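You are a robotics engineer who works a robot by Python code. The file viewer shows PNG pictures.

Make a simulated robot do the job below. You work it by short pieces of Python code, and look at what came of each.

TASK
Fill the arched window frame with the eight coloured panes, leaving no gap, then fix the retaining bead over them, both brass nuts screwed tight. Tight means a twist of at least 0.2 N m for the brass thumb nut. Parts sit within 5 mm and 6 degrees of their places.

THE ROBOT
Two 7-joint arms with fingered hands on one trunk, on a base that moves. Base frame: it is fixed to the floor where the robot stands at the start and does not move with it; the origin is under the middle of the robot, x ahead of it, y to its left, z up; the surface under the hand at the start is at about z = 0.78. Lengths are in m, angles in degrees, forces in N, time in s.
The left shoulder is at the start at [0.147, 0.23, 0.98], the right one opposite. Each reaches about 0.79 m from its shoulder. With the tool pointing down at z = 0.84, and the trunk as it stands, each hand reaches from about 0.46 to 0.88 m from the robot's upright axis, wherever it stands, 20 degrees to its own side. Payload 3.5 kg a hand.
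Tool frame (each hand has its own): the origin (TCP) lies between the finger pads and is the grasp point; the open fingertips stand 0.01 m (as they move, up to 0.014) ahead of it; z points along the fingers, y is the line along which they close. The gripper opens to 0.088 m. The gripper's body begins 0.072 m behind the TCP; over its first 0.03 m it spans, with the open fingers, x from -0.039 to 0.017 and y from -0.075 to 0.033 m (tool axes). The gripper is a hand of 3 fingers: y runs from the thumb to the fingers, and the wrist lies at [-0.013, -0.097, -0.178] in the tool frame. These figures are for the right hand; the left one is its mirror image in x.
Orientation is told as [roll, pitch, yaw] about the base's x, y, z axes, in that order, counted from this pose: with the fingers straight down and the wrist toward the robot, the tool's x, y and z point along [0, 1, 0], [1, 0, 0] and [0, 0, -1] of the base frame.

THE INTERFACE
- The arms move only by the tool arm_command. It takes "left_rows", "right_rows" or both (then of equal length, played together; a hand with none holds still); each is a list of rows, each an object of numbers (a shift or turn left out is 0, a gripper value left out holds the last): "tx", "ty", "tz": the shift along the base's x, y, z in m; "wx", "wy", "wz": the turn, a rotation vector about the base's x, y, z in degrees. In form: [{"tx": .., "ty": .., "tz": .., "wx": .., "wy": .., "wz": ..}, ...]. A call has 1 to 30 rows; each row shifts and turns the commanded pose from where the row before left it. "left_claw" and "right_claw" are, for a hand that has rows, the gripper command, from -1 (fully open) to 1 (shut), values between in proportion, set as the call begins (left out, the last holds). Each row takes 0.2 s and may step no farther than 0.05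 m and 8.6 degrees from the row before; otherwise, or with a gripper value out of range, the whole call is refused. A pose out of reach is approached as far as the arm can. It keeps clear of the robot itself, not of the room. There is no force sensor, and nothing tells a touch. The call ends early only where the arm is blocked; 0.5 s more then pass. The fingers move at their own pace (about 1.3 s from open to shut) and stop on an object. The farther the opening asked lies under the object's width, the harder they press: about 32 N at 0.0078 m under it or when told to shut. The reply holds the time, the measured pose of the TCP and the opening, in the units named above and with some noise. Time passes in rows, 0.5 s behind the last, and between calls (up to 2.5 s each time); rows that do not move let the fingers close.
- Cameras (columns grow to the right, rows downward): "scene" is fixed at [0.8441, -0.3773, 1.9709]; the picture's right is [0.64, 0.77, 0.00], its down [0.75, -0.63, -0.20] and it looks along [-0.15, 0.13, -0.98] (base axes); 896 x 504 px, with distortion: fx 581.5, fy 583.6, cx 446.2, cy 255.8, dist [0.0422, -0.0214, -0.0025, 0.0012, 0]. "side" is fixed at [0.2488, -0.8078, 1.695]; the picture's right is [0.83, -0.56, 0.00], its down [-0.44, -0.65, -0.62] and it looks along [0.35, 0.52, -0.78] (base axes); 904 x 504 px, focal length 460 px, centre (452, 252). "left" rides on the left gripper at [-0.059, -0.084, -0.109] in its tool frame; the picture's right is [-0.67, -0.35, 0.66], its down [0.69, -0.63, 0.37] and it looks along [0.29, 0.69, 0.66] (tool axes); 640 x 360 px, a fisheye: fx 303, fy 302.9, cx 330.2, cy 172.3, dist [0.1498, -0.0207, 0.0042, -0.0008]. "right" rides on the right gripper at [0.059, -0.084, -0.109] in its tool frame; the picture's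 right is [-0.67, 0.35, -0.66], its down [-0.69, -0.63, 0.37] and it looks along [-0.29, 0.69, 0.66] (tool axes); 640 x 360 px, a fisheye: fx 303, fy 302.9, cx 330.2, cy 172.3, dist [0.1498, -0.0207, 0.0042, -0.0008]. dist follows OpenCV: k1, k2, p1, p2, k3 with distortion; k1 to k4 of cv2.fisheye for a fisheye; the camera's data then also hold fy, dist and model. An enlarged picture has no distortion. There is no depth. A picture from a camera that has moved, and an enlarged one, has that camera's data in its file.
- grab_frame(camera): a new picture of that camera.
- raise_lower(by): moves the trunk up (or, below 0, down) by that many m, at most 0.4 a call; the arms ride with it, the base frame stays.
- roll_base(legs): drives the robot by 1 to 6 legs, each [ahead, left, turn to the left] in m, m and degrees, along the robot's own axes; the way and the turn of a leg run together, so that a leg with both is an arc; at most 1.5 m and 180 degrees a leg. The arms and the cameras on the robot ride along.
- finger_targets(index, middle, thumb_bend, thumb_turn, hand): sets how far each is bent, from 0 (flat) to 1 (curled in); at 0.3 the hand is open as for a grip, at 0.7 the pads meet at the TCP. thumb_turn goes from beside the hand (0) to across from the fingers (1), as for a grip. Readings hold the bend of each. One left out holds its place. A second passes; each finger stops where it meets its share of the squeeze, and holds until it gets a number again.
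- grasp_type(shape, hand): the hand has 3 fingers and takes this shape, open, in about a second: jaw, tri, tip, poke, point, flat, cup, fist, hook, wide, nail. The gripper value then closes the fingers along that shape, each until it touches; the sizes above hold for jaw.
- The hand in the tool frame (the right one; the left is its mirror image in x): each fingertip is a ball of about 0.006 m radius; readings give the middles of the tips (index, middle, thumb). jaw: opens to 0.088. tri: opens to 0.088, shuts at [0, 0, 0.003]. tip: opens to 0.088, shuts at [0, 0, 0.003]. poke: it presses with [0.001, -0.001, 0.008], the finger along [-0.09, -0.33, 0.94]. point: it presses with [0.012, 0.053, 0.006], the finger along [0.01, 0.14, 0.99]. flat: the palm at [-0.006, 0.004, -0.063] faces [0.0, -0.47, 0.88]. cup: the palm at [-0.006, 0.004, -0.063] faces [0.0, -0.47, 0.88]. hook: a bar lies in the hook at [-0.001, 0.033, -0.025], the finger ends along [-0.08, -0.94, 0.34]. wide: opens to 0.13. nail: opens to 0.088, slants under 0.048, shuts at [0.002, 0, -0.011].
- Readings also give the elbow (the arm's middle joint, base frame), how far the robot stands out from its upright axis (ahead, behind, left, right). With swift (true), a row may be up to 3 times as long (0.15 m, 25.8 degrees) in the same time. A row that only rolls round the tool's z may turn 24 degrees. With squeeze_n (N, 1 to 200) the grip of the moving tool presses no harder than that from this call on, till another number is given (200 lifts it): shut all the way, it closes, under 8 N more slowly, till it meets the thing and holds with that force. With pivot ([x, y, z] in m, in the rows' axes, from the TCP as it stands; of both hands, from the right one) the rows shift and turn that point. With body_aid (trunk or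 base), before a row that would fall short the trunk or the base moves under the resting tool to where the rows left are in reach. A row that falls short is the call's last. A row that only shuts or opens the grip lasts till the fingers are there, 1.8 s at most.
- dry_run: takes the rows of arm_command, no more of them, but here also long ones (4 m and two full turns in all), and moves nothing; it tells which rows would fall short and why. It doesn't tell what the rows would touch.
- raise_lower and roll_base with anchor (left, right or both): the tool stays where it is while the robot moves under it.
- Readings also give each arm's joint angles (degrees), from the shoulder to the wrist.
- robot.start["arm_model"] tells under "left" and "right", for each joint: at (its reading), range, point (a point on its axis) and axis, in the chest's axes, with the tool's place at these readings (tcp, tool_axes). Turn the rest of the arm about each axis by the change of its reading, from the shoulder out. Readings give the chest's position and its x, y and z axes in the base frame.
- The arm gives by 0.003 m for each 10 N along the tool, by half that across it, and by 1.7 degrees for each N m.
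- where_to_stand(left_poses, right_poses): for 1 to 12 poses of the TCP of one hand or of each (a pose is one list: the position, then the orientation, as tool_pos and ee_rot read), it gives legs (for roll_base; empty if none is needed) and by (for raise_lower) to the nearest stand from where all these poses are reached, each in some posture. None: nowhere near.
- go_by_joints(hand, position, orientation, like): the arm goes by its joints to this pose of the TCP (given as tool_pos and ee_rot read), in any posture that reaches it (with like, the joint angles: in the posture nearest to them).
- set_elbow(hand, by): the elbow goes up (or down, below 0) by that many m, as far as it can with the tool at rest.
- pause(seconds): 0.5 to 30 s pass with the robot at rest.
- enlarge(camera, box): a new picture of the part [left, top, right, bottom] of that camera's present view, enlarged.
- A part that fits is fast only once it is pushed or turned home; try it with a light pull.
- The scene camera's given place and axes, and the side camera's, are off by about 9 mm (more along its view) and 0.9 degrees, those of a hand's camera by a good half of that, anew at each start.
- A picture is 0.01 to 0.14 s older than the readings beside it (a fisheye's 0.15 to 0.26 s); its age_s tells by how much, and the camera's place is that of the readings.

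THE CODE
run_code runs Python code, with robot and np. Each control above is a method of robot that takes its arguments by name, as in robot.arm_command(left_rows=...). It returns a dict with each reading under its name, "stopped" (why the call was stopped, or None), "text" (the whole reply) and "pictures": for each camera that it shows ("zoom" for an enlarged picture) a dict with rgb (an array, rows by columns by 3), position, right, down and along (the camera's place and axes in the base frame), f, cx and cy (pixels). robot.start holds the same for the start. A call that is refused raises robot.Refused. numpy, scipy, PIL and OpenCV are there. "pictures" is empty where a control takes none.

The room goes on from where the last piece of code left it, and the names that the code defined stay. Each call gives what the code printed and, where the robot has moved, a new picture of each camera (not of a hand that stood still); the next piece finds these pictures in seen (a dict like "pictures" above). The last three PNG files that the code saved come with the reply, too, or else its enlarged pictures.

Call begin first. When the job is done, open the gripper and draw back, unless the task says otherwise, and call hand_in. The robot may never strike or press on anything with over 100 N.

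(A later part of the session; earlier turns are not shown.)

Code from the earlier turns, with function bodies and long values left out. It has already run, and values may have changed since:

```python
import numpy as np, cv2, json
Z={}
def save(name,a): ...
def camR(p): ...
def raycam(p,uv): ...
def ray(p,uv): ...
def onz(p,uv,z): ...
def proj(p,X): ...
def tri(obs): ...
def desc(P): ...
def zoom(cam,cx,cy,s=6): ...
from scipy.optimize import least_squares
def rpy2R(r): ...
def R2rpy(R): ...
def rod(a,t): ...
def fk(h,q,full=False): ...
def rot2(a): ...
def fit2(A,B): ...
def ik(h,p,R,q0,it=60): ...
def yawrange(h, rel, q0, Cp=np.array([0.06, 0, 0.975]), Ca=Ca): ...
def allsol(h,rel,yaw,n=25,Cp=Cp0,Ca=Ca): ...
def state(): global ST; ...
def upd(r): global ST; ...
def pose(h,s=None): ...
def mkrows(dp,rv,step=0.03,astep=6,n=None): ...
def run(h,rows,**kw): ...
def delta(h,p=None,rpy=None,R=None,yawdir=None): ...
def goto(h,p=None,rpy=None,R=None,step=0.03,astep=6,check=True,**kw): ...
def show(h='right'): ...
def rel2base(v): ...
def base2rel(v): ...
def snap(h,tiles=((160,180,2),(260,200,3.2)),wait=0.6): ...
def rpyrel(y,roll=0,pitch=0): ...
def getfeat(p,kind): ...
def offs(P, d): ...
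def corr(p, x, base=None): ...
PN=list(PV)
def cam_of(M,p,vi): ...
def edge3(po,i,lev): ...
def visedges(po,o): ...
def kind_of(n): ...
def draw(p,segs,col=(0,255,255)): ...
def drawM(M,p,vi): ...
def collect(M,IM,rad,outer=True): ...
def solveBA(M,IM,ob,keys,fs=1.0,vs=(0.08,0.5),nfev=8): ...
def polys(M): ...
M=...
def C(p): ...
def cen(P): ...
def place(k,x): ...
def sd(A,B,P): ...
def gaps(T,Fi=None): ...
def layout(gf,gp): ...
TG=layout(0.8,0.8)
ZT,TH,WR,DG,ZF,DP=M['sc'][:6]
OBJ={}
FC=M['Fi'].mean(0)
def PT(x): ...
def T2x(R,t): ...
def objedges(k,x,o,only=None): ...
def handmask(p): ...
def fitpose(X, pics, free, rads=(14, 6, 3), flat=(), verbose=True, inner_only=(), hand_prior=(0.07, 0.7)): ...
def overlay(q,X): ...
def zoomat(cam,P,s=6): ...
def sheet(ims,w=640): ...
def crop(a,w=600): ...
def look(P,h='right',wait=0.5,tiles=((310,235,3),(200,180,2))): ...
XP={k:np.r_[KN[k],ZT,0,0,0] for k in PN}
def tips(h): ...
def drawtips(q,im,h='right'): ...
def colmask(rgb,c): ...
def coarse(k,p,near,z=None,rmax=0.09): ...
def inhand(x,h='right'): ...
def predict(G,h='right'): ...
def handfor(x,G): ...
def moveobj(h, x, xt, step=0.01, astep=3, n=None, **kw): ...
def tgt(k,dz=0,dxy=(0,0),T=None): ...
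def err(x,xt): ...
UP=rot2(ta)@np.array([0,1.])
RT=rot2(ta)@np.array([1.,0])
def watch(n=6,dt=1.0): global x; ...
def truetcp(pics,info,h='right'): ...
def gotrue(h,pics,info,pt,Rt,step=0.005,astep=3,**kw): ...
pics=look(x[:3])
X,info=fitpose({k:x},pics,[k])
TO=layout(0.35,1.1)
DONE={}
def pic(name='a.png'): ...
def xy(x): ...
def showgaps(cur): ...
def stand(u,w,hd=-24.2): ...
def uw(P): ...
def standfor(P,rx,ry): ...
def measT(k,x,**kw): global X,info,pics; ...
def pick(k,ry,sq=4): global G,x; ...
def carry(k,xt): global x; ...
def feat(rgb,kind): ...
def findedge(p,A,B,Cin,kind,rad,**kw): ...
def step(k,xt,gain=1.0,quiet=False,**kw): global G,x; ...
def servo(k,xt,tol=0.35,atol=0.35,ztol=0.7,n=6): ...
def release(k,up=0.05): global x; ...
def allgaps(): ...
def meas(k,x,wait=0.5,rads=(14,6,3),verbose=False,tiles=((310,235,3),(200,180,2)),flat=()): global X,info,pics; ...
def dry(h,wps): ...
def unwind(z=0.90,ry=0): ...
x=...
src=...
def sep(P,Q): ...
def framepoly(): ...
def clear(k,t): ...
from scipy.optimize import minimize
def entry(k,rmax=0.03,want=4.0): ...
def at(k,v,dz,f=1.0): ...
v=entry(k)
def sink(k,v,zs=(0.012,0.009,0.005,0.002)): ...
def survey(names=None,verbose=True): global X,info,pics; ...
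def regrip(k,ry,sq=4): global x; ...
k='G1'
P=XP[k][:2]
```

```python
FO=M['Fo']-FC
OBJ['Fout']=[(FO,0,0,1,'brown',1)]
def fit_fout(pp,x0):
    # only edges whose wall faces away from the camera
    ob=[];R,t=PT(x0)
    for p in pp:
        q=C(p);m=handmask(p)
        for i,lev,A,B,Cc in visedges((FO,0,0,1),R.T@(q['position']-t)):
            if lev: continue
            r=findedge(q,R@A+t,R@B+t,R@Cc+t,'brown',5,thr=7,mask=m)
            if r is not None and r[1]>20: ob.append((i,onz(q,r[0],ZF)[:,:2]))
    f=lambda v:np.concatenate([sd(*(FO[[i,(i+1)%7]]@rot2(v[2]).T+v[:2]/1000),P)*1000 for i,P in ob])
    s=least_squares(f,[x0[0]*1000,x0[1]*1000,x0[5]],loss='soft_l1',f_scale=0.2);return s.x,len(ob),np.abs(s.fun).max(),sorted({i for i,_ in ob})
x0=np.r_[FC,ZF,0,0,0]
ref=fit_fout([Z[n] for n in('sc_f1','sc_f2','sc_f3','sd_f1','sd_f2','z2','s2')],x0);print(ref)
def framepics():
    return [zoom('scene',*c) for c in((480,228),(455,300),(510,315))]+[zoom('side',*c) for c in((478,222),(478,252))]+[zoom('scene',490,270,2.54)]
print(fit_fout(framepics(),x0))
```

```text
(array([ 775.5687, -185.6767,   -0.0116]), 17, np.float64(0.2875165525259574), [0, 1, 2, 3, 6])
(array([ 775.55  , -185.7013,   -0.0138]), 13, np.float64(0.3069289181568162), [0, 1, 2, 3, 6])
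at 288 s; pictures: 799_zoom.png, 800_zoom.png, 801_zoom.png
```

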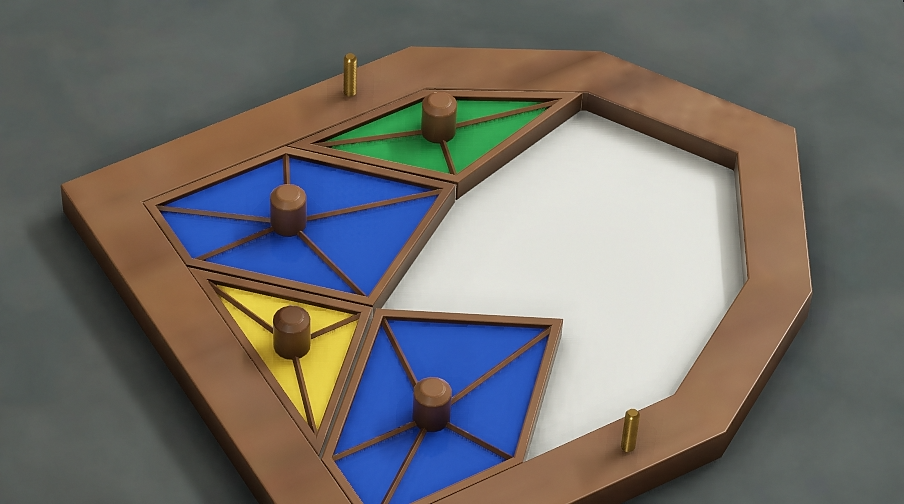

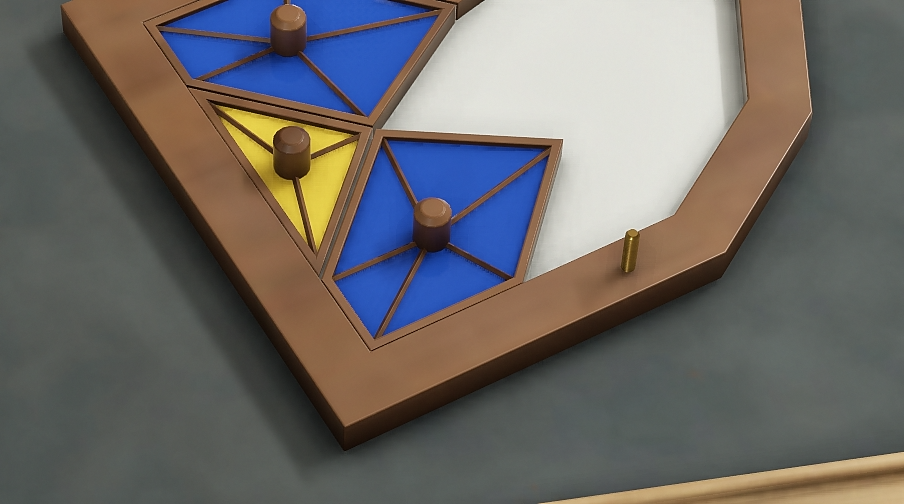

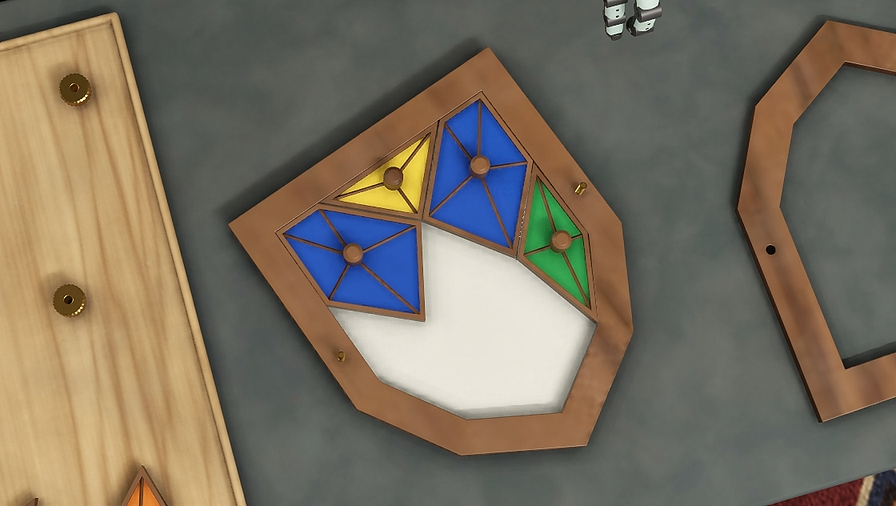

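```python
XP['F']=x0.copy();XF0=x0.copy()
def survey(names=None,verbose=True):
    global pics,info,X
    names=names or list(DONE)
    upd(robot.pause(seconds=0.5))
    c=np.r_[XP['F'][:2],ZT];pts=[c+np.r_[a*UP+b*RT,0] for a,b in((-0.07,-0.05),(-0.07,0.05),(0.05,-0.05),(0.05,0.05))]
    pics=[zoomat('scene',p) for p in pts]+[zoomat('side',c+np.r_[0.03*s*RT,0]) for s in(-1,1)]
    X,info=fitpose({d:XP[d] for d in names},pics,names,rads=(10,5,3),verbose=False,inner_only=PN)
    for d in names:
        if verbose: print(d,'moved',err(X[d],XP[d]),'to target',err(X[d],tgt(d,0,(0,0),TG)),info['n'][d])
        XP[d]=X[d]
    f=fit_fout(pics,XP['F']);print('frame shift',f[0]-ref[0],f[1:])
def bring(k,rx=0.62,ry=-0.13):
    global x,v
    standfor(TO[k],rx,ry);show()
    v=entry(k);print('entry',v,clear(k,xy(at(k,v,0))))
    if carry(k,at(k,v,0.045)):
        show();x=meas(k,x,rads=(25,12,6,3));print(err(x,at(k,v,0.045)),info['n'])
        step(k,at(k,v,0.019),step=0.008,astep=2)
        step(k,at(k,v,0.015),step=0.002,astep=1);print(clear(k,xy(x)))
        return True
k='G1';ok=pick(k,75);show()
if ok:
    goto('right',rel2base([0.62,-0.17,0.87]),rpyrel(20),astep=5)
    bring(k)
pic()
```

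```text
tcp off [-0.3 -0.5 -0.8]
[[0.0082, 0.0107, 0.003], [-0.0087, 0.0093, 0.0043], [0.0006, -0.0124, 0.0032]]
lifted [-0.59  1.54  0.37 -0.59 -0.57  0.69] {'right': (13, 13), 'scene': (6, 6), 'side': (4, 4)}
right [0.7046, -0.6144, 0.8701] [-0.3, 0.1, 51.1] w 0.0094 q [108.1, 48.0, -61.8, 43.9, 142.6, -94.7, -27.4] el [0.3678, -0.6438, 0.996] base [0.1054, -0.1678, -23.7] t 299.9
right [0.7305, -0.2748, 0.8699] [0.1, 0.2, -2.7] w 0.007 q [112.8, 76.6, -78.1, 109.2, 98.4, -70.5, 63.6] el [0.3786, -0.42, 1.0437] base [0.2286, 0.1286, -22.8] t 306.5
entry [0.0048 0.0034 2.6097] {'F': 1.03, 'B2': 1.03}
right [0.7773, -0.2601, 0.8518] [0.6, 0.1, -54.9] w 0.0074 q [125.0, 55.4, -93.1, 96.1, 102.6, -102.2, 133.2] el [0.4695, -0.3528, 1.07] base [0.2286, 0.1287, -22.8] t 309.8
[ 0.74  1.84 -1.39  0.6  -1.4   0.71] {'G1': {'right': (8, 8), 'scene': (4, 4), 'side': (3, 3)}}
err [ 1.36  0.85 -1.21  1.33  0.53  0.88] n 15 sig [0.05 0.03 0.06 0.05]
err [-0.94 -0.95  0.64  0.35  0.   -0.02] n 15 sig [0.05 0.03 0.06 0.05]
{'F': 0.08, 'B2': 1.06}
at 313 s; pictures: scene, right, left, side, a.png
```

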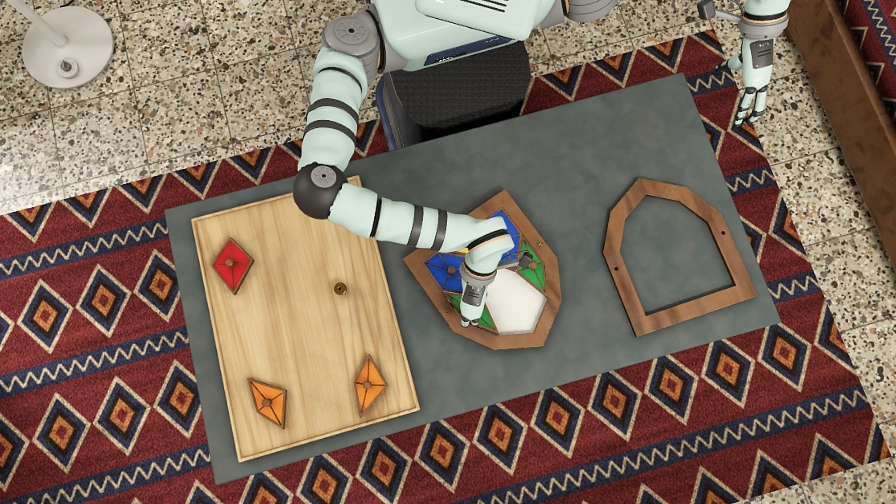

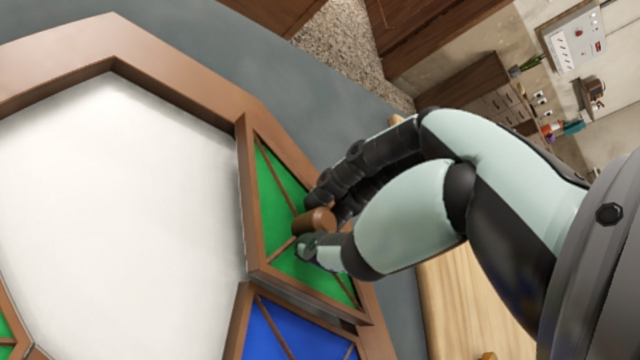

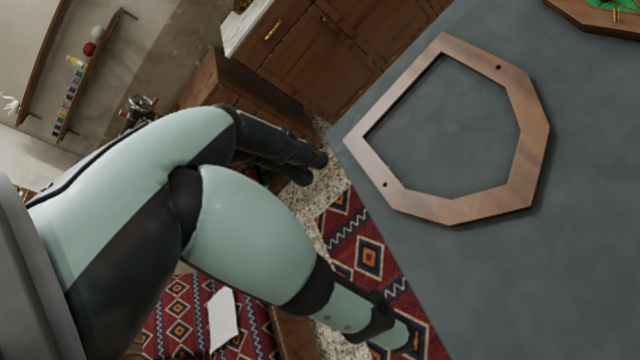

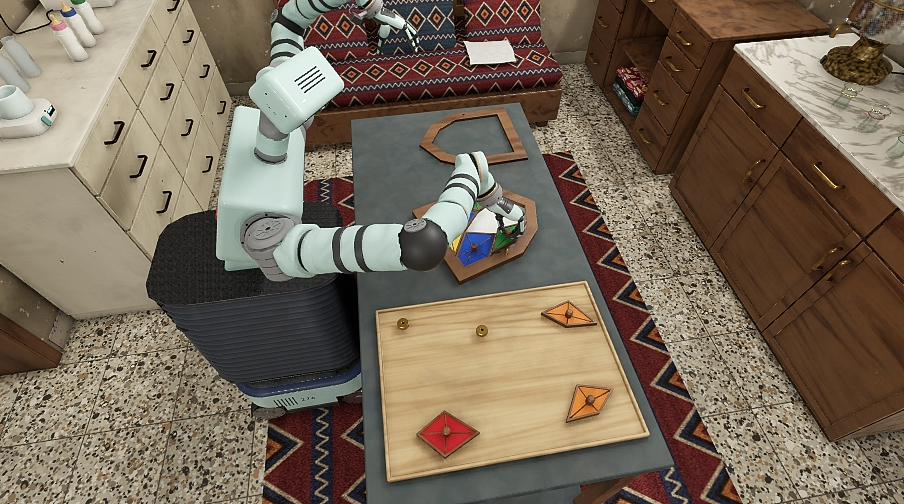

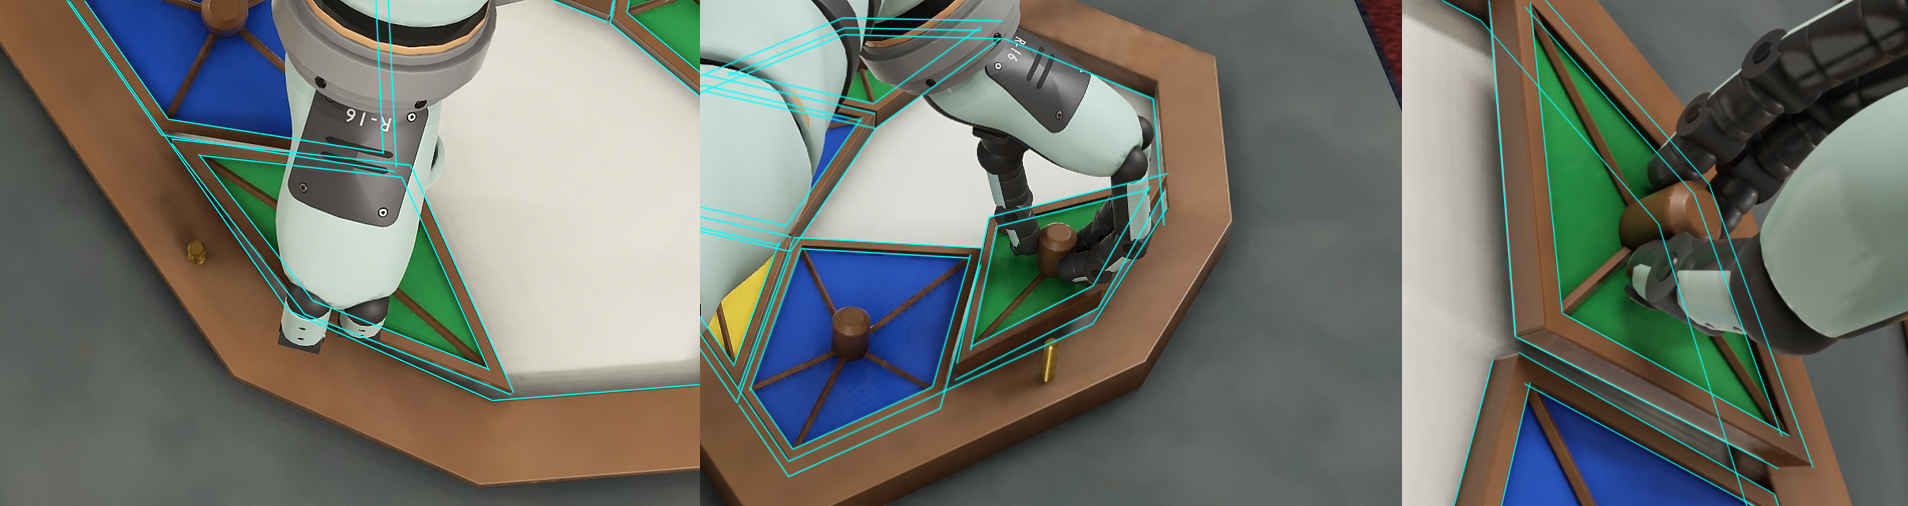

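```python
def align(k,v,dz=0.0135,need=0.55,n=5):
    for i in range(n):
        c=min(clear(k,xy(x)).values())
        if c>=need and abs(x[2]-tgt(k,dz)[2])<0.0012 and np.hypot(x[3],x[4])<1.0: return True
        step(k,at(k,v,dz),gain=0.8,step=0.0015,astep=0.6);print('   ',clear(k,xy(x)))
    return min(clear(k,xy(x)).values())>0.3
if align(k,v) and sink(k,v,(0.011,0.008,0.003)):
    step(k,at(k,v,0.002,0.4),step=0.0015,astep=0.6)
    print(servo(k,tgt(k,0.0,(0,0),TO),tol=0.45,ztol=0.6,n=5))
showgaps({k:x,**{d:XP[d] for d in DONE}});pic()
```

```text
err [ 0.49  0.97  0.59 -0.13 -0.33 -0.  ] n 15 sig [0.05 0.03 0.06 0.05]
    {'F': 1.21, 'B2': 0.67}
err [-0.84  0.23 -0.03 -0.03  0.1   0.01] n 15 sig [0.05 0.03 0.06 0.05]
    0.011 {'F': 1.25, 'B2': 0.27}
err [-0.08 -0.03  0.34  0.29  0.14 -0.01] n 15 sig [0.05 0.03 0.06 0.05]
    0.008 {'F': 1.05, 'B2': 0.99}
err [ 0.68 -0.13  0.87 -0.04 -0.1   0.  ] n 15 sig [0.05 0.03 0.06 0.05]
    0.003 {'F': 0.42, 'B2': 1.59}
err [-0.3  -0.33  0.19 -0.01  0.01  0.07] n 15 sig [0.05 0.03 0.06 0.05]
err [ 0.62  0.56  0.54 -0.08  0.19  0.3 ] n 15 sig [0.05 0.03 0.06 0.05]
err [-0.47  0.09  0.12  0.47  0.18 -0.17] n 15 sig [0.05 0.03 0.06 0.05]
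err [ 0.19 -0.31  0.14  0.59  0.09 -0.07] n 15 sig [0.05 0.03 0.06 0.05]
True
  gap Y F [0.18 0.06]
  gap Y B1 [1.27 1.07]
  gap Y B2 [1.33 1.2 ]
  gap B1 F [0.15 0.21]
  gap B1 F [0.24 0.41]
  gap B1 G2 [0.41 1.31]
  gap B2 F [0.3  0.33]
  gap B2 G1 [1.31 1.24]
  gap B2 F [0.09 0.22]
  gap G1 F [-0.1   0.04]
  gap G1 F [0.06 0.07]
  gap G2 F [ 0.63 -0.  ]
  gap G2 F [ 0.49 -0.22]
at 323 s; pictures: scene, right, side, a.png
```

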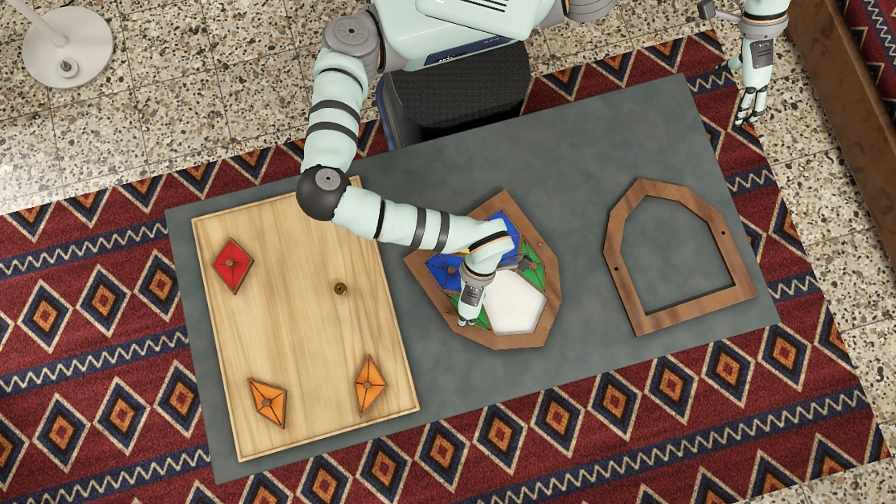

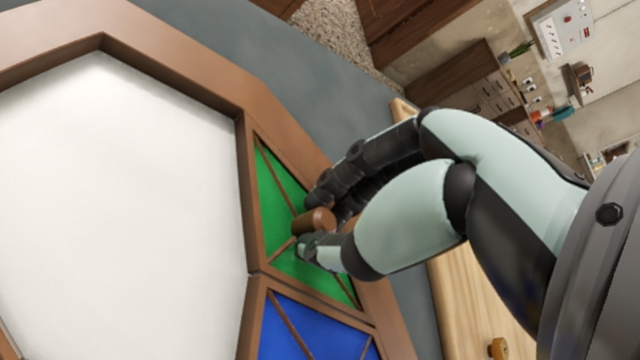

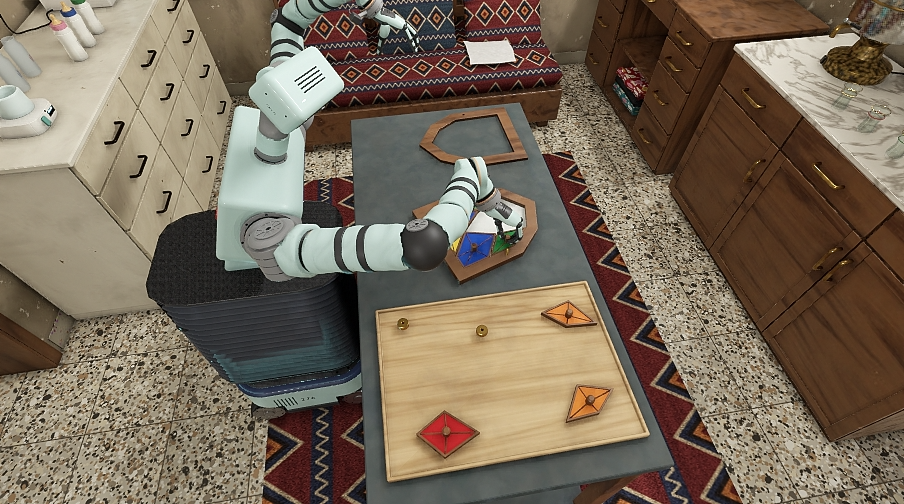

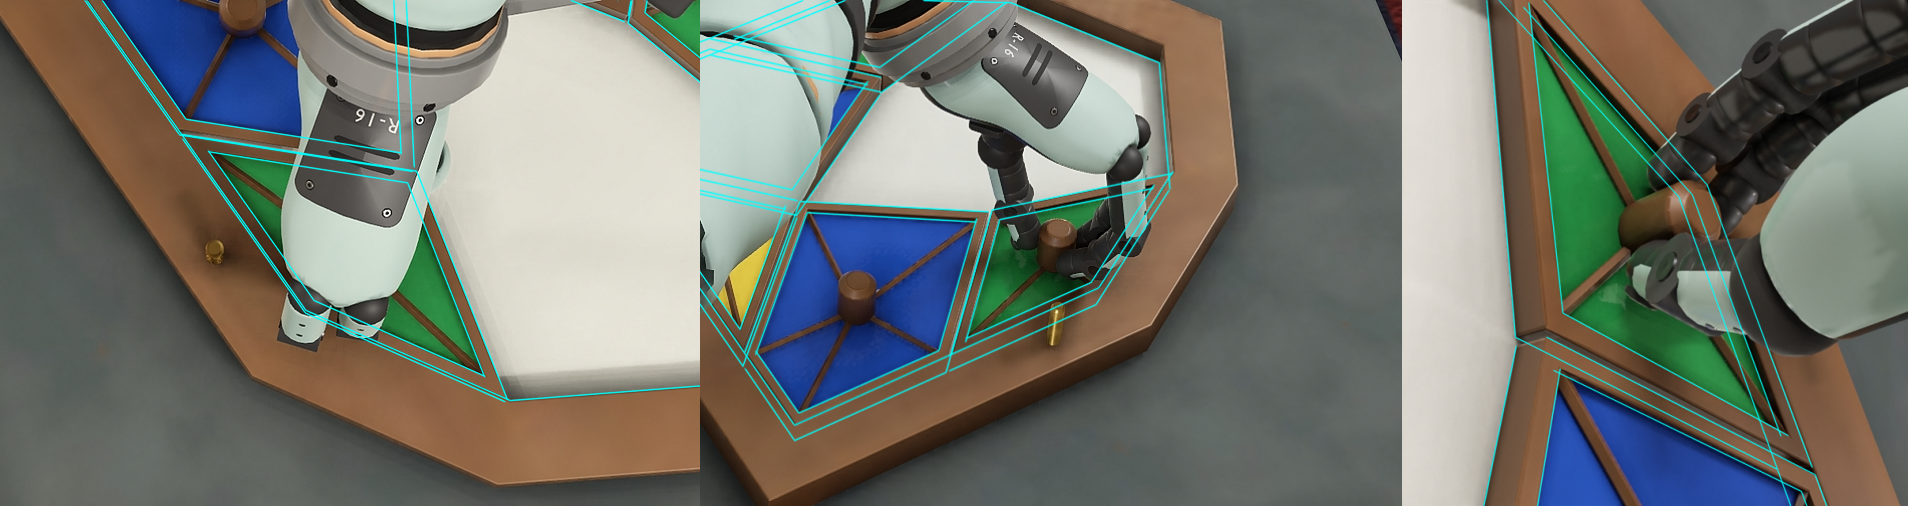

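```python
release(k);unwind()
k='O2';standfor(XP[k],0.62,-0.17);show()
P=XP[k][:2]
print(dry('right',[(np.r_[P,0.875],rpyrel(75)),(np.r_[P,0.81],rpyrel(75)),(np.r_[P,0.87],rpyrel(75))]))
ok=pick(k,75);show()
if ok:
    survey();allgaps()
    goto('right',rel2base([0.66,-0.17,0.87]),rpyrel(20),astep=5)
    bring(k)
pic()
```

```text
released [-0.05 -0.17 -0.06  0.03  0.1  -0.14]
right [0.6809, -0.4585, 0.9018] [0.1, 0.0, -23.5] w 0.0319 q [119.6, 65.9, -79.6, 99.8, 98.9, -87.1, 89.6] el [0.3335, -0.5717, 1.0618] base [0.1419, -0.0555, -24.2] t 330.9
(6, 'every row is in reach')
tcp off [-2.6 -1.1 -0.7]
tcp off [-0.7 -0.5 -0.3]
[[0.0072, 0.0094, 0.0037], [-0.0071, 0.0091, 0.0021], [0.0, -0.0139, 0.0034]]
lifted [-1.11 -1.86 -1.73 -0.19  0.22  1.36] {'right': (12, 12), 'scene': (6, 8), 'side': (0, 0)}
right [0.7548, -0.5128, 0.8709] [0.1, 0.0, 50.9] w 0.0092 q [109.6, 38.8, -51.2, 26.4, 136.1, -103.1, -31.1] el [0.4292, -0.4992, 0.998] base [0.1419, -0.0556, -24.2] t 345.1
B2 moved [ 0.    0.    0.01  0.   -0.02 -0.  ] to target [-0.5  -0.62  0.29  0.05  0.17 -0.06] {'scene': (15, 15), 'side': (8, 8)}
Y moved [-0.    0.01  0.01  0.    0.    0.  ] to target [-0.65 -0.1   0.24 -0.11  0.14  0.04] {'scene': (7, 7), 'side': (6, 6)}
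B1 moved [ 0.    0.    0.    0.01 -0.01  0.  ] to target [-0.58  0.45  0.26 -0.03  0.19 -0.13] {'scene': (10, 10), 'side': (10, 10)}
G2 moved [ 0.    0.01 -0.01  0.02 -0.01 -0.  ] to target [-0.49  0.78  0.18 -0.14  0.18  0.53] {'scene': (13, 13), 'side': (8, 8)}
G1 moved [ 0.14 -0.06  0.29 -0.09  0.07  0.03] to target [ 0.14 -0.65  0.23 -0.06  0.17 -0.12] {'scene': (10, 10), 'side': (8, 8)}
frame shift [ 0.0349 -0.0274  0.0028] (16, np.float64(0.12364160867618941), [0, 1, 2, 3, 6])
  gap Y F [0.18 0.05]
  gap Y B1 [1.27 1.07]
  gap Y B2 [1.34 1.2 ]
  gap B1 F [0.15 0.21]
  gap B1 F [0.24 0.41]
  gap B1 G2 [0.41 1.31]
  gap B2 F [0.31 0.33]
  gap B2 G1 [1.19 1.07]
  gap B2 F [0.09 0.22]
  gap G1 F [-0.03  0.16]
  gap G1 F [0.12 0.2 ]
  gap G2 F [ 0.63 -0.01]
  gap G2 F [ 0.49 -0.23]
right [0.7832, -0.2401, 0.8691] [0.0, 0.4, -3.8] w 0.0085 q [109.6, 71.5, -73.4, 99.5, 99.5, -72.8, 58.3] el [0.4196, -0.3577, 1.0263] base [0.2545, 0.1845, -24.3] t 352.3
entry [-0.0059  0.0049 -0.0002] {'F': 4.0, 'G2': 52.4, 'G1': 4.0}
right [0.8241, -0.213, 0.8543] [0.0, -0.8, -68.8] w 0.0089 q [126.0, 46.6, -94.0, 82.5, 109.4, -110.9, 142.7] el [0.5213, -0.2675, 1.0674] base [0.2545, 0.1845, -24.3] t 355.4
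[ 0.28 -0.15 -0.21  1.46  0.5  -2.02] {'O2': {'right': (6, 6), 'scene': (4, 4), 'side': (4, 4)}}
err [ 0.38 -0.1   0.47  1.74  0.05  3.16] n 13 sig [0.06 0.04 0.1  0.06]
err [-1.02  0.55  0.05 -1.49  1.35 -1.16] n 12 sig [0.06 0.04 0.1  0.06]
{'F': 4.79, 'G2': 51.67, 'G1': 3.88}
at 359 s; pictures: scene, right, left, side, a.png
```

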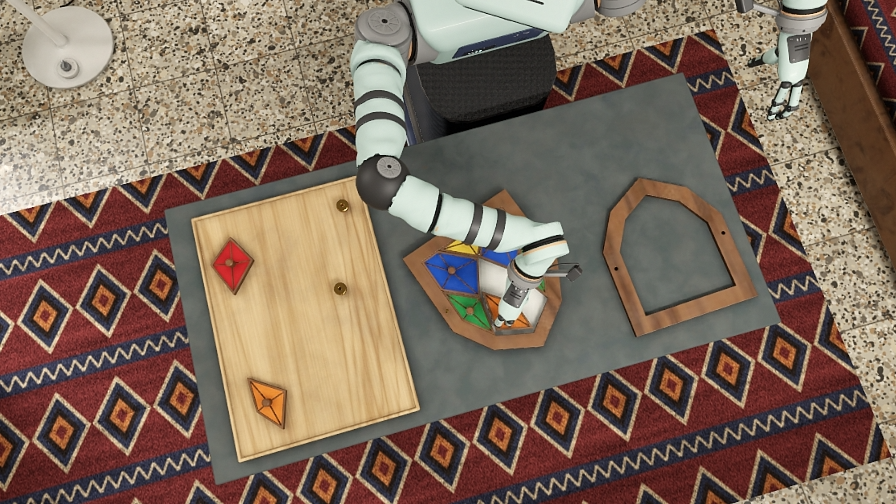

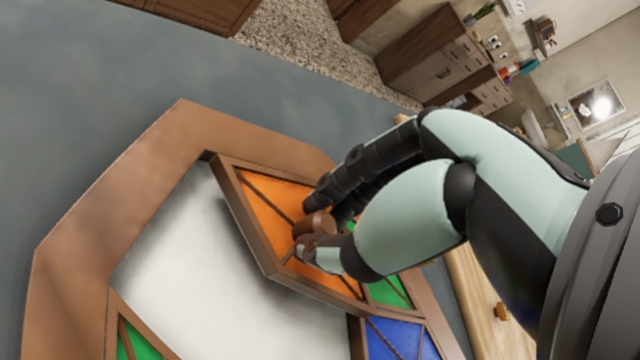

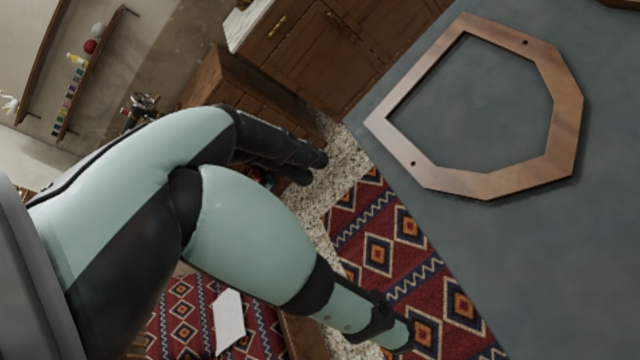

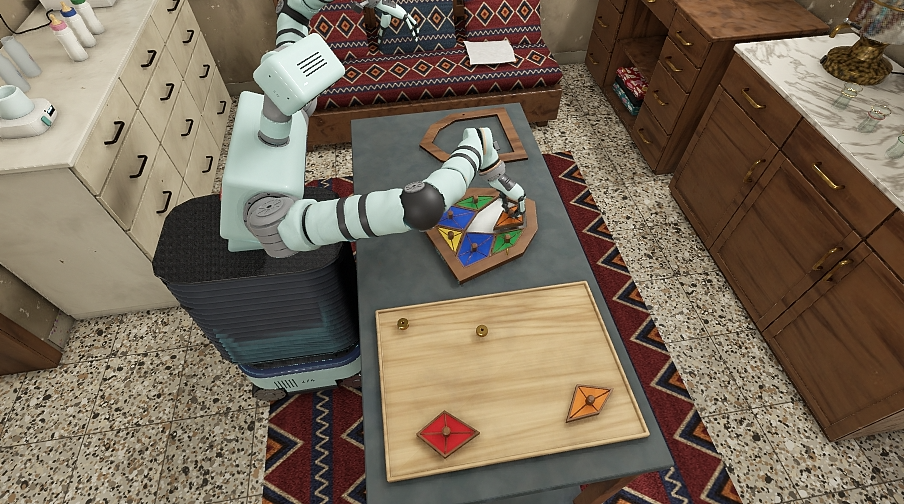

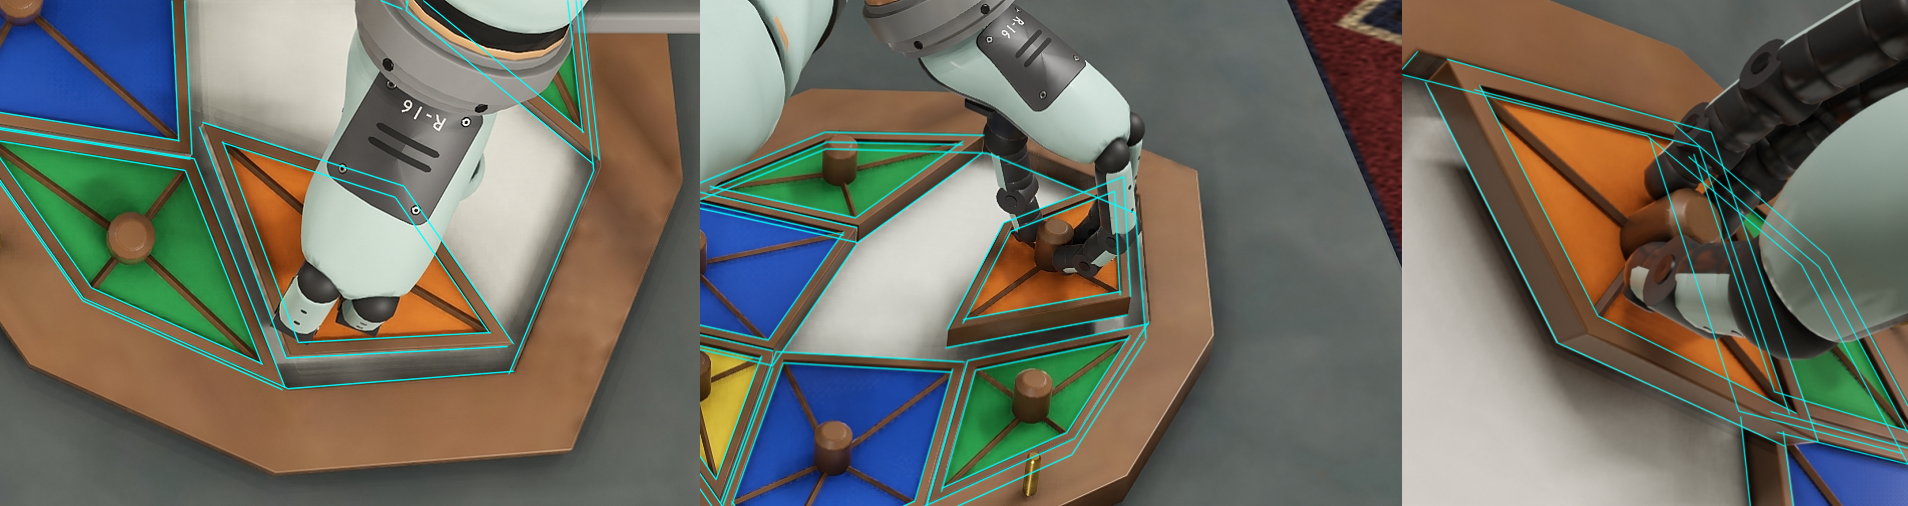

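```python
def clear(k,t):
    P=place(k,t);Fp=framepoly();o={'F':min((-sd(Fp[j],Fp[(j+1)%7],P)).min() for j in range(7))}
    for d in DONE:
        if d!=k:
            s=sep(P,place(d,xy(XP[d])))
            if s<0.012:o[d]=s
    return {a:round(float(b*1000),2) for a,b in o.items()}
print(clear(k,xy(x)),clear(k,TO[k]))
if sink(k,v,(0.008,0.003)):
    step(k,at(k,v,0.002,0.4),step=0.0015,astep=0.6)
    step(k,at(k,v,0.001,0.1),step=0.0015,astep=0.6)
    print(servo(k,tgt(k,0.0,0.0004*RT,TO),tol=0.45,ztol=0.6,n=5))
print(clear(k,xy(x)));pic()
```

```text
{'F': 4.79, 'B2': 3.0, 'G1': 3.88} {'F': 0.31, 'B2': 2.0, 'G1': 1.21}
err [-1.58  0.3   0.39 -0.31  0.15 -0.41] n 14 sig [0.06 0.04 0.09 0.06]
    0.008 {'F': 5.32, 'B2': 1.9, 'G1': 3.79}
err [ 1.63  0.29  0.7   0.66  0.41 -2.15] n 14 sig [0.06 0.04 0.1  0.06]
    0.003 {'F': 2.63, 'B2': 5.2, 'G1': 4.07}
err [-0.3  -0.26  0.5   0.84 -1.73  2.48] n 14 sig [0.06 0.05 0.11 0.06]
err [-1.04 -0.   -0.61  0.15  0.06  0.87] n 12 sig [0.06 0.05 0.18 0.06]
err [-0.35 -0.12  1.48  0.36 -0.65  0.25] n 12 sig [0.07 0.05 0.1  0.06]
err [-0.15 -0.29  1.16  0.31 -0.5   0.16] n 12 sig [0.06 0.05 0.09 0.06]
err [-0.16 -0.17  1.14  0.09 -0.52  0.17] n 12 sig [0.06 0.05 0.09 0.06]
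err [ 0.02 -0.2   1.11  0.36 -0.44  0.2 ] n 12 sig [0.06 0.05 0.09 0.06]
err [ 0.03 -0.15  1.2   0.39 -0.51  0.2 ] n 12 sig [0.07 0.05 0.09 0.06]
False
{'F': 0.04, 'B2': 1.53, 'G1': 0.49}
at 371 s; pictures: scene, right, side, a.png
```

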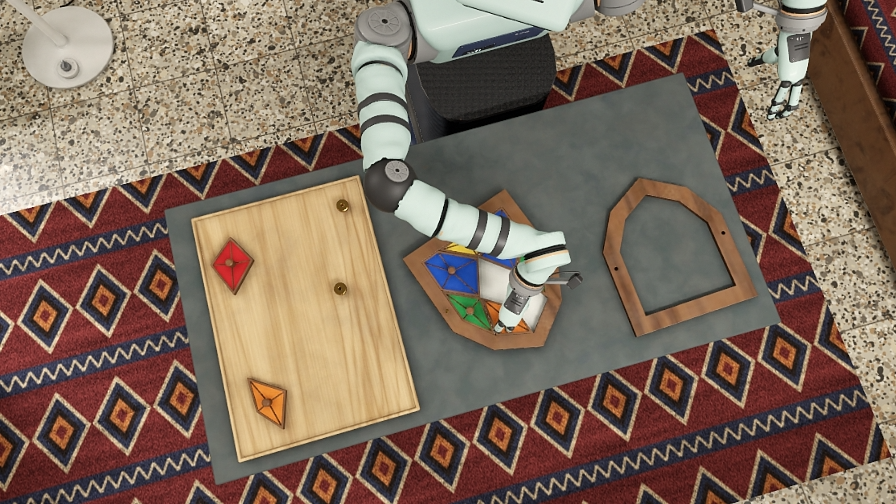

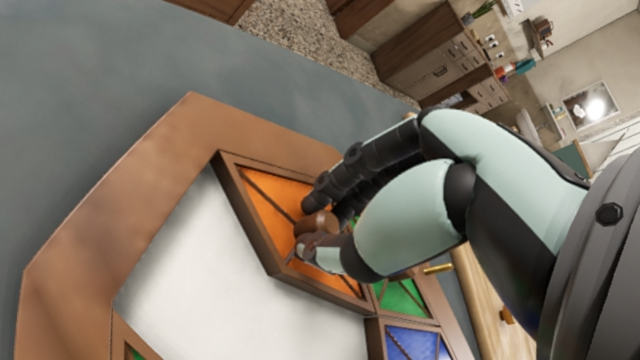

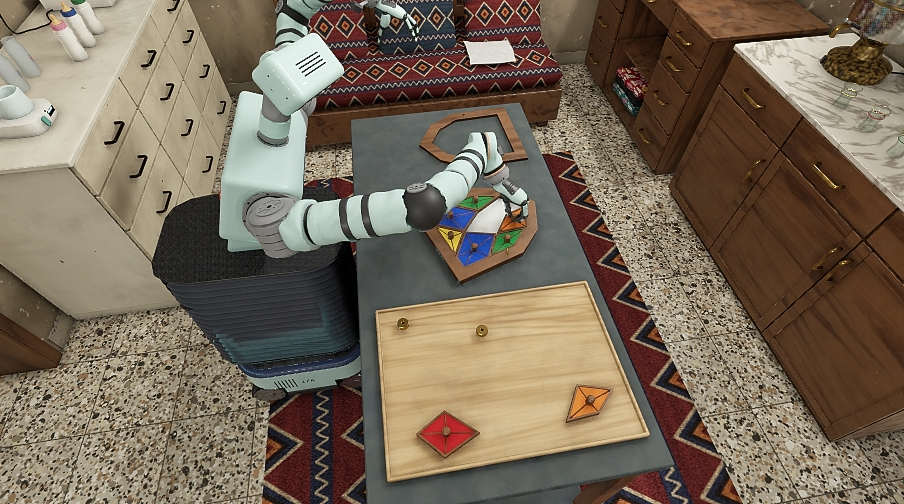

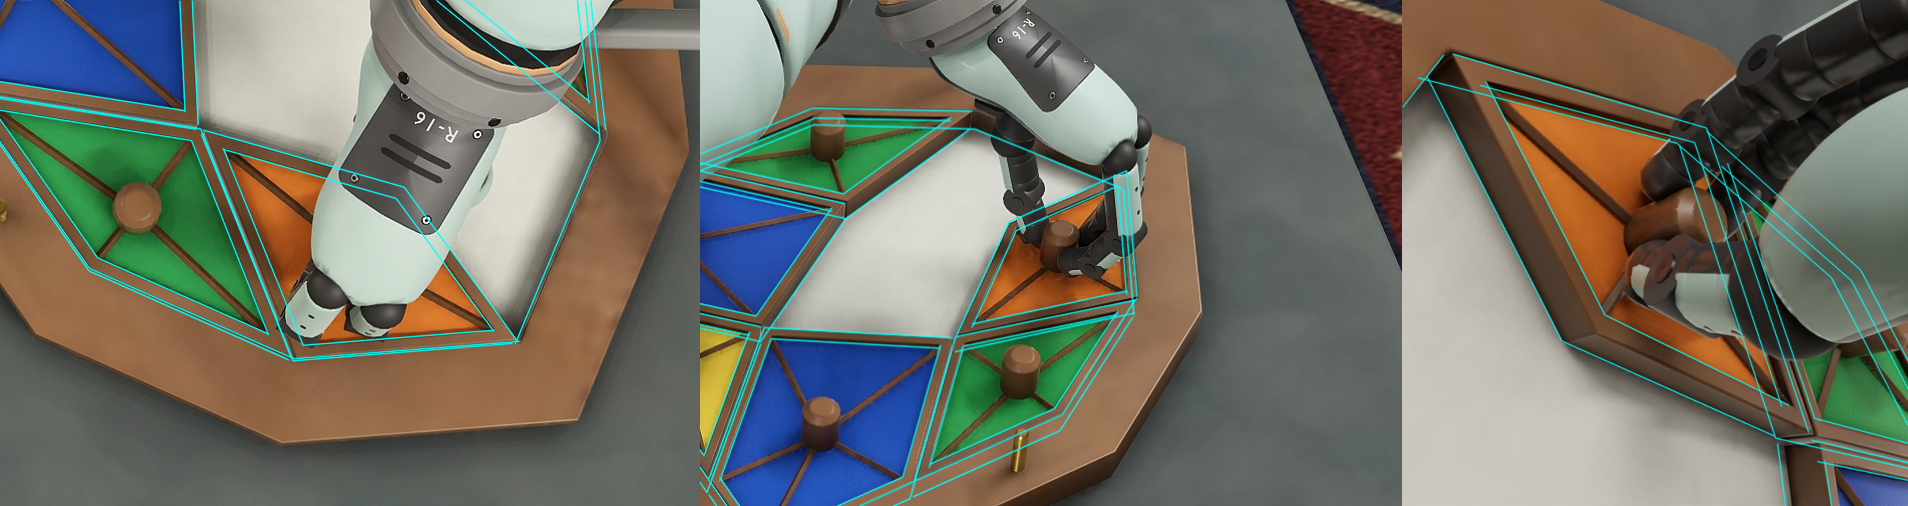

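```python
p,R=truetcp(pics,info);print(p,R2rpy(R))
if p[2]<0.8085: run('right',mkrows([0,0,min(0.002,0.809-p[2])],[0,0,0],0.001))
def servo(k,xt,tol=0.45,atol=0.4,n=5):
    for i in range(n):
        e=err(x,xt)
        if np.hypot(e[0],e[1])<tol and abs(e[5])<atol and e[2]<1.3: return True
        xg=xt.copy()
        if e[2]<1.3: xg[2]=x[2]-(0.0003 if i==0 else 0);xg[3:5]=x[3:5]
        step(k,xg,gain=0.85,step=0.002,astep=0.8)
    return False
release(k);unwind()
k='O1';standfor(XP[k],0.62,-0.17);show()
ok=pick(k,15);show()
if ok:
    survey();allgaps()
    goto('right',rel2base([0.68,-0.17,0.87]),rpyrel(0),astep=5)
    bring(k)
pic()
```

```text
[ 0.8304 -0.217   0.8106] [ -2.3491  -3.5929 -70.2637]
released [-0.38 -0.55  0.01 -0.11  0.07  0.63]
right [0.6403, -0.6355, 0.8991] [0.0, 0.0, -24.4] w 0.0311 q [117.6, 58.8, -76.0, 88.9, 97.7, -88.7, 85.9] el [0.2884, -0.7349, 1.0445] base [0.0663, -0.2285, -24.2] t 381.1
tcp off [ 1.5 -0.7 -0. ]
tcp off [-0.2  1.2  1.7]
tcp off [-0.3  0.3 -1.3]
[[0.0071, 0.0081, 0.0035], [-0.007, 0.0064, 0.0035], [0.0001, -0.015, 0.0018]]
lifted [-2.13  0.53  0.14  0.26 -0.07 -1.26] {'right': (5, 6), 'scene': (5, 5), 'side': (3, 3)}
right [0.6557, -0.6803, 0.8717] [-0.1, -0.1, -9.6] w 0.0065 q [108.0, 60.4, -68.5, 81.0, 97.6, -76.9, 55.5] el [0.2759, -0.7498, 1.0073] base [0.0663, -0.2285, -24.2] t 393.9
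B2 moved [-0.   -0.01 -0.    0.    0.04  0.01] to target [-0.5  -0.62  0.29  0.06  0.21 -0.06] {'scene': (15, 15), 'side': (8, 8)}
Y moved [ 0.01 -0.01 -0.01 -0.   -0.   -0.  ] to target [-0.64 -0.1   0.23 -0.11  0.14  0.04] {'scene': (7, 7), 'side': (6, 6)}
B1 moved [-0.   -0.   -0.   -0.01  0.01 -0.  ] to target [-0.58  0.45  0.26 -0.04  0.2  -0.13] {'scene': (10, 10), 'side': (10, 10)}
G2 moved [ 0.   -0.01  0.01 -0.02 -0.   -0.  ] to target [-0.49  0.77  0.19 -0.16  0.17  0.53] {'scene': (13, 13), 'side': (8, 8)}
G1 moved [-0.02 -0.02  0.   -0.07 -0.05  0.  ] to target [ 0.12 -0.67  0.23 -0.13  0.13 -0.12] {'scene': (10, 10), 'side': (8, 8)}
O2 moved [ 0.06 -0.09  0.21 -0.05  0.13  0.02] to target [-0.01 -0.81  0.22 -0.16  0.2   0.62] {'scene': (11, 11), 'side': (8, 8)}
frame shift [ 0.0321 -0.0269  0.0051] (16, np.float64(0.12080951378314694), [0, 1, 2, 3, 6])
  gap Y F [0.19 0.06]
  gap Y B1 [1.27 1.07]
  gap Y B2 [1.32 1.2 ]
  gap B1 F [0.15 0.21]
  gap B1 F [0.24 0.41]
  gap B1 G2 [0.41 1.31]
  gap B2 F [0.31 0.34]
  gap B2 G1 [1.19 1.06]
  gap B2 F [0.08 0.21]
  gap G1 F [-0.03  0.15]
  gap G1 F [0.1  0.17]
  gap G1 O2 [-0.13  1.01]
  gap G2 F [ 0.63 -0.  ]
  gap G2 F [ 0.49 -0.22]
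  gap O2 F [0.79 0.07]
right [0.821, -0.2122, 0.8689] [-0.1, -0.2, -24.3] w 0.0078 q [112.4, 65.3, -75.2, 96.1, 94.0, -85.1, 85.0] el [0.4643, -0.3093, 1.031] base [0.2735, 0.2166, -24.2] t 399.9
entry [-0.0017 -0.0001  0.6035] {'F': 1.46, 'B1': 1.46, 'G2': 1.67, 'O2': 1.46}
right [0.835, -0.1614, 0.8556] [-0.3, 0.0, -31.0] w 0.0078 q [115.5, 56.9, -79.1, 95.7, 93.2, -92.2, 102.3] el [0.5006, -0.2826, 1.0335] base [0.2735, 0.2167, -24.2] t 400.8
[ 2.11  2.24  1.41  1.82 -0.96  0.43] {'O1': {'right': (2, 2), 'scene': (1, 1), 'side': (4, 4)}}
err [-0.01 -1.55  0.81 -0.18 -0.37 -0.08] n 7 sig [0.2  0.06 0.12 0.09]
Traceback (most recent call last):
  File "code49", line 17, in <module>
    bring(k)
    ~~~~~^^^
  File "code45", line 19, in bring
    step(k,at(k,v,0.019),step=0.008,astep=2)
    ~~~~^^^^^^^^^^^^^^^^^^^^^^^^^^^^^^^^^^^^
AssertionError: poor fit
at 403 s; pictures: scene, right, left, side, 1093_zoom.png, 1094_zoom.png, 1095_zoom.png
```

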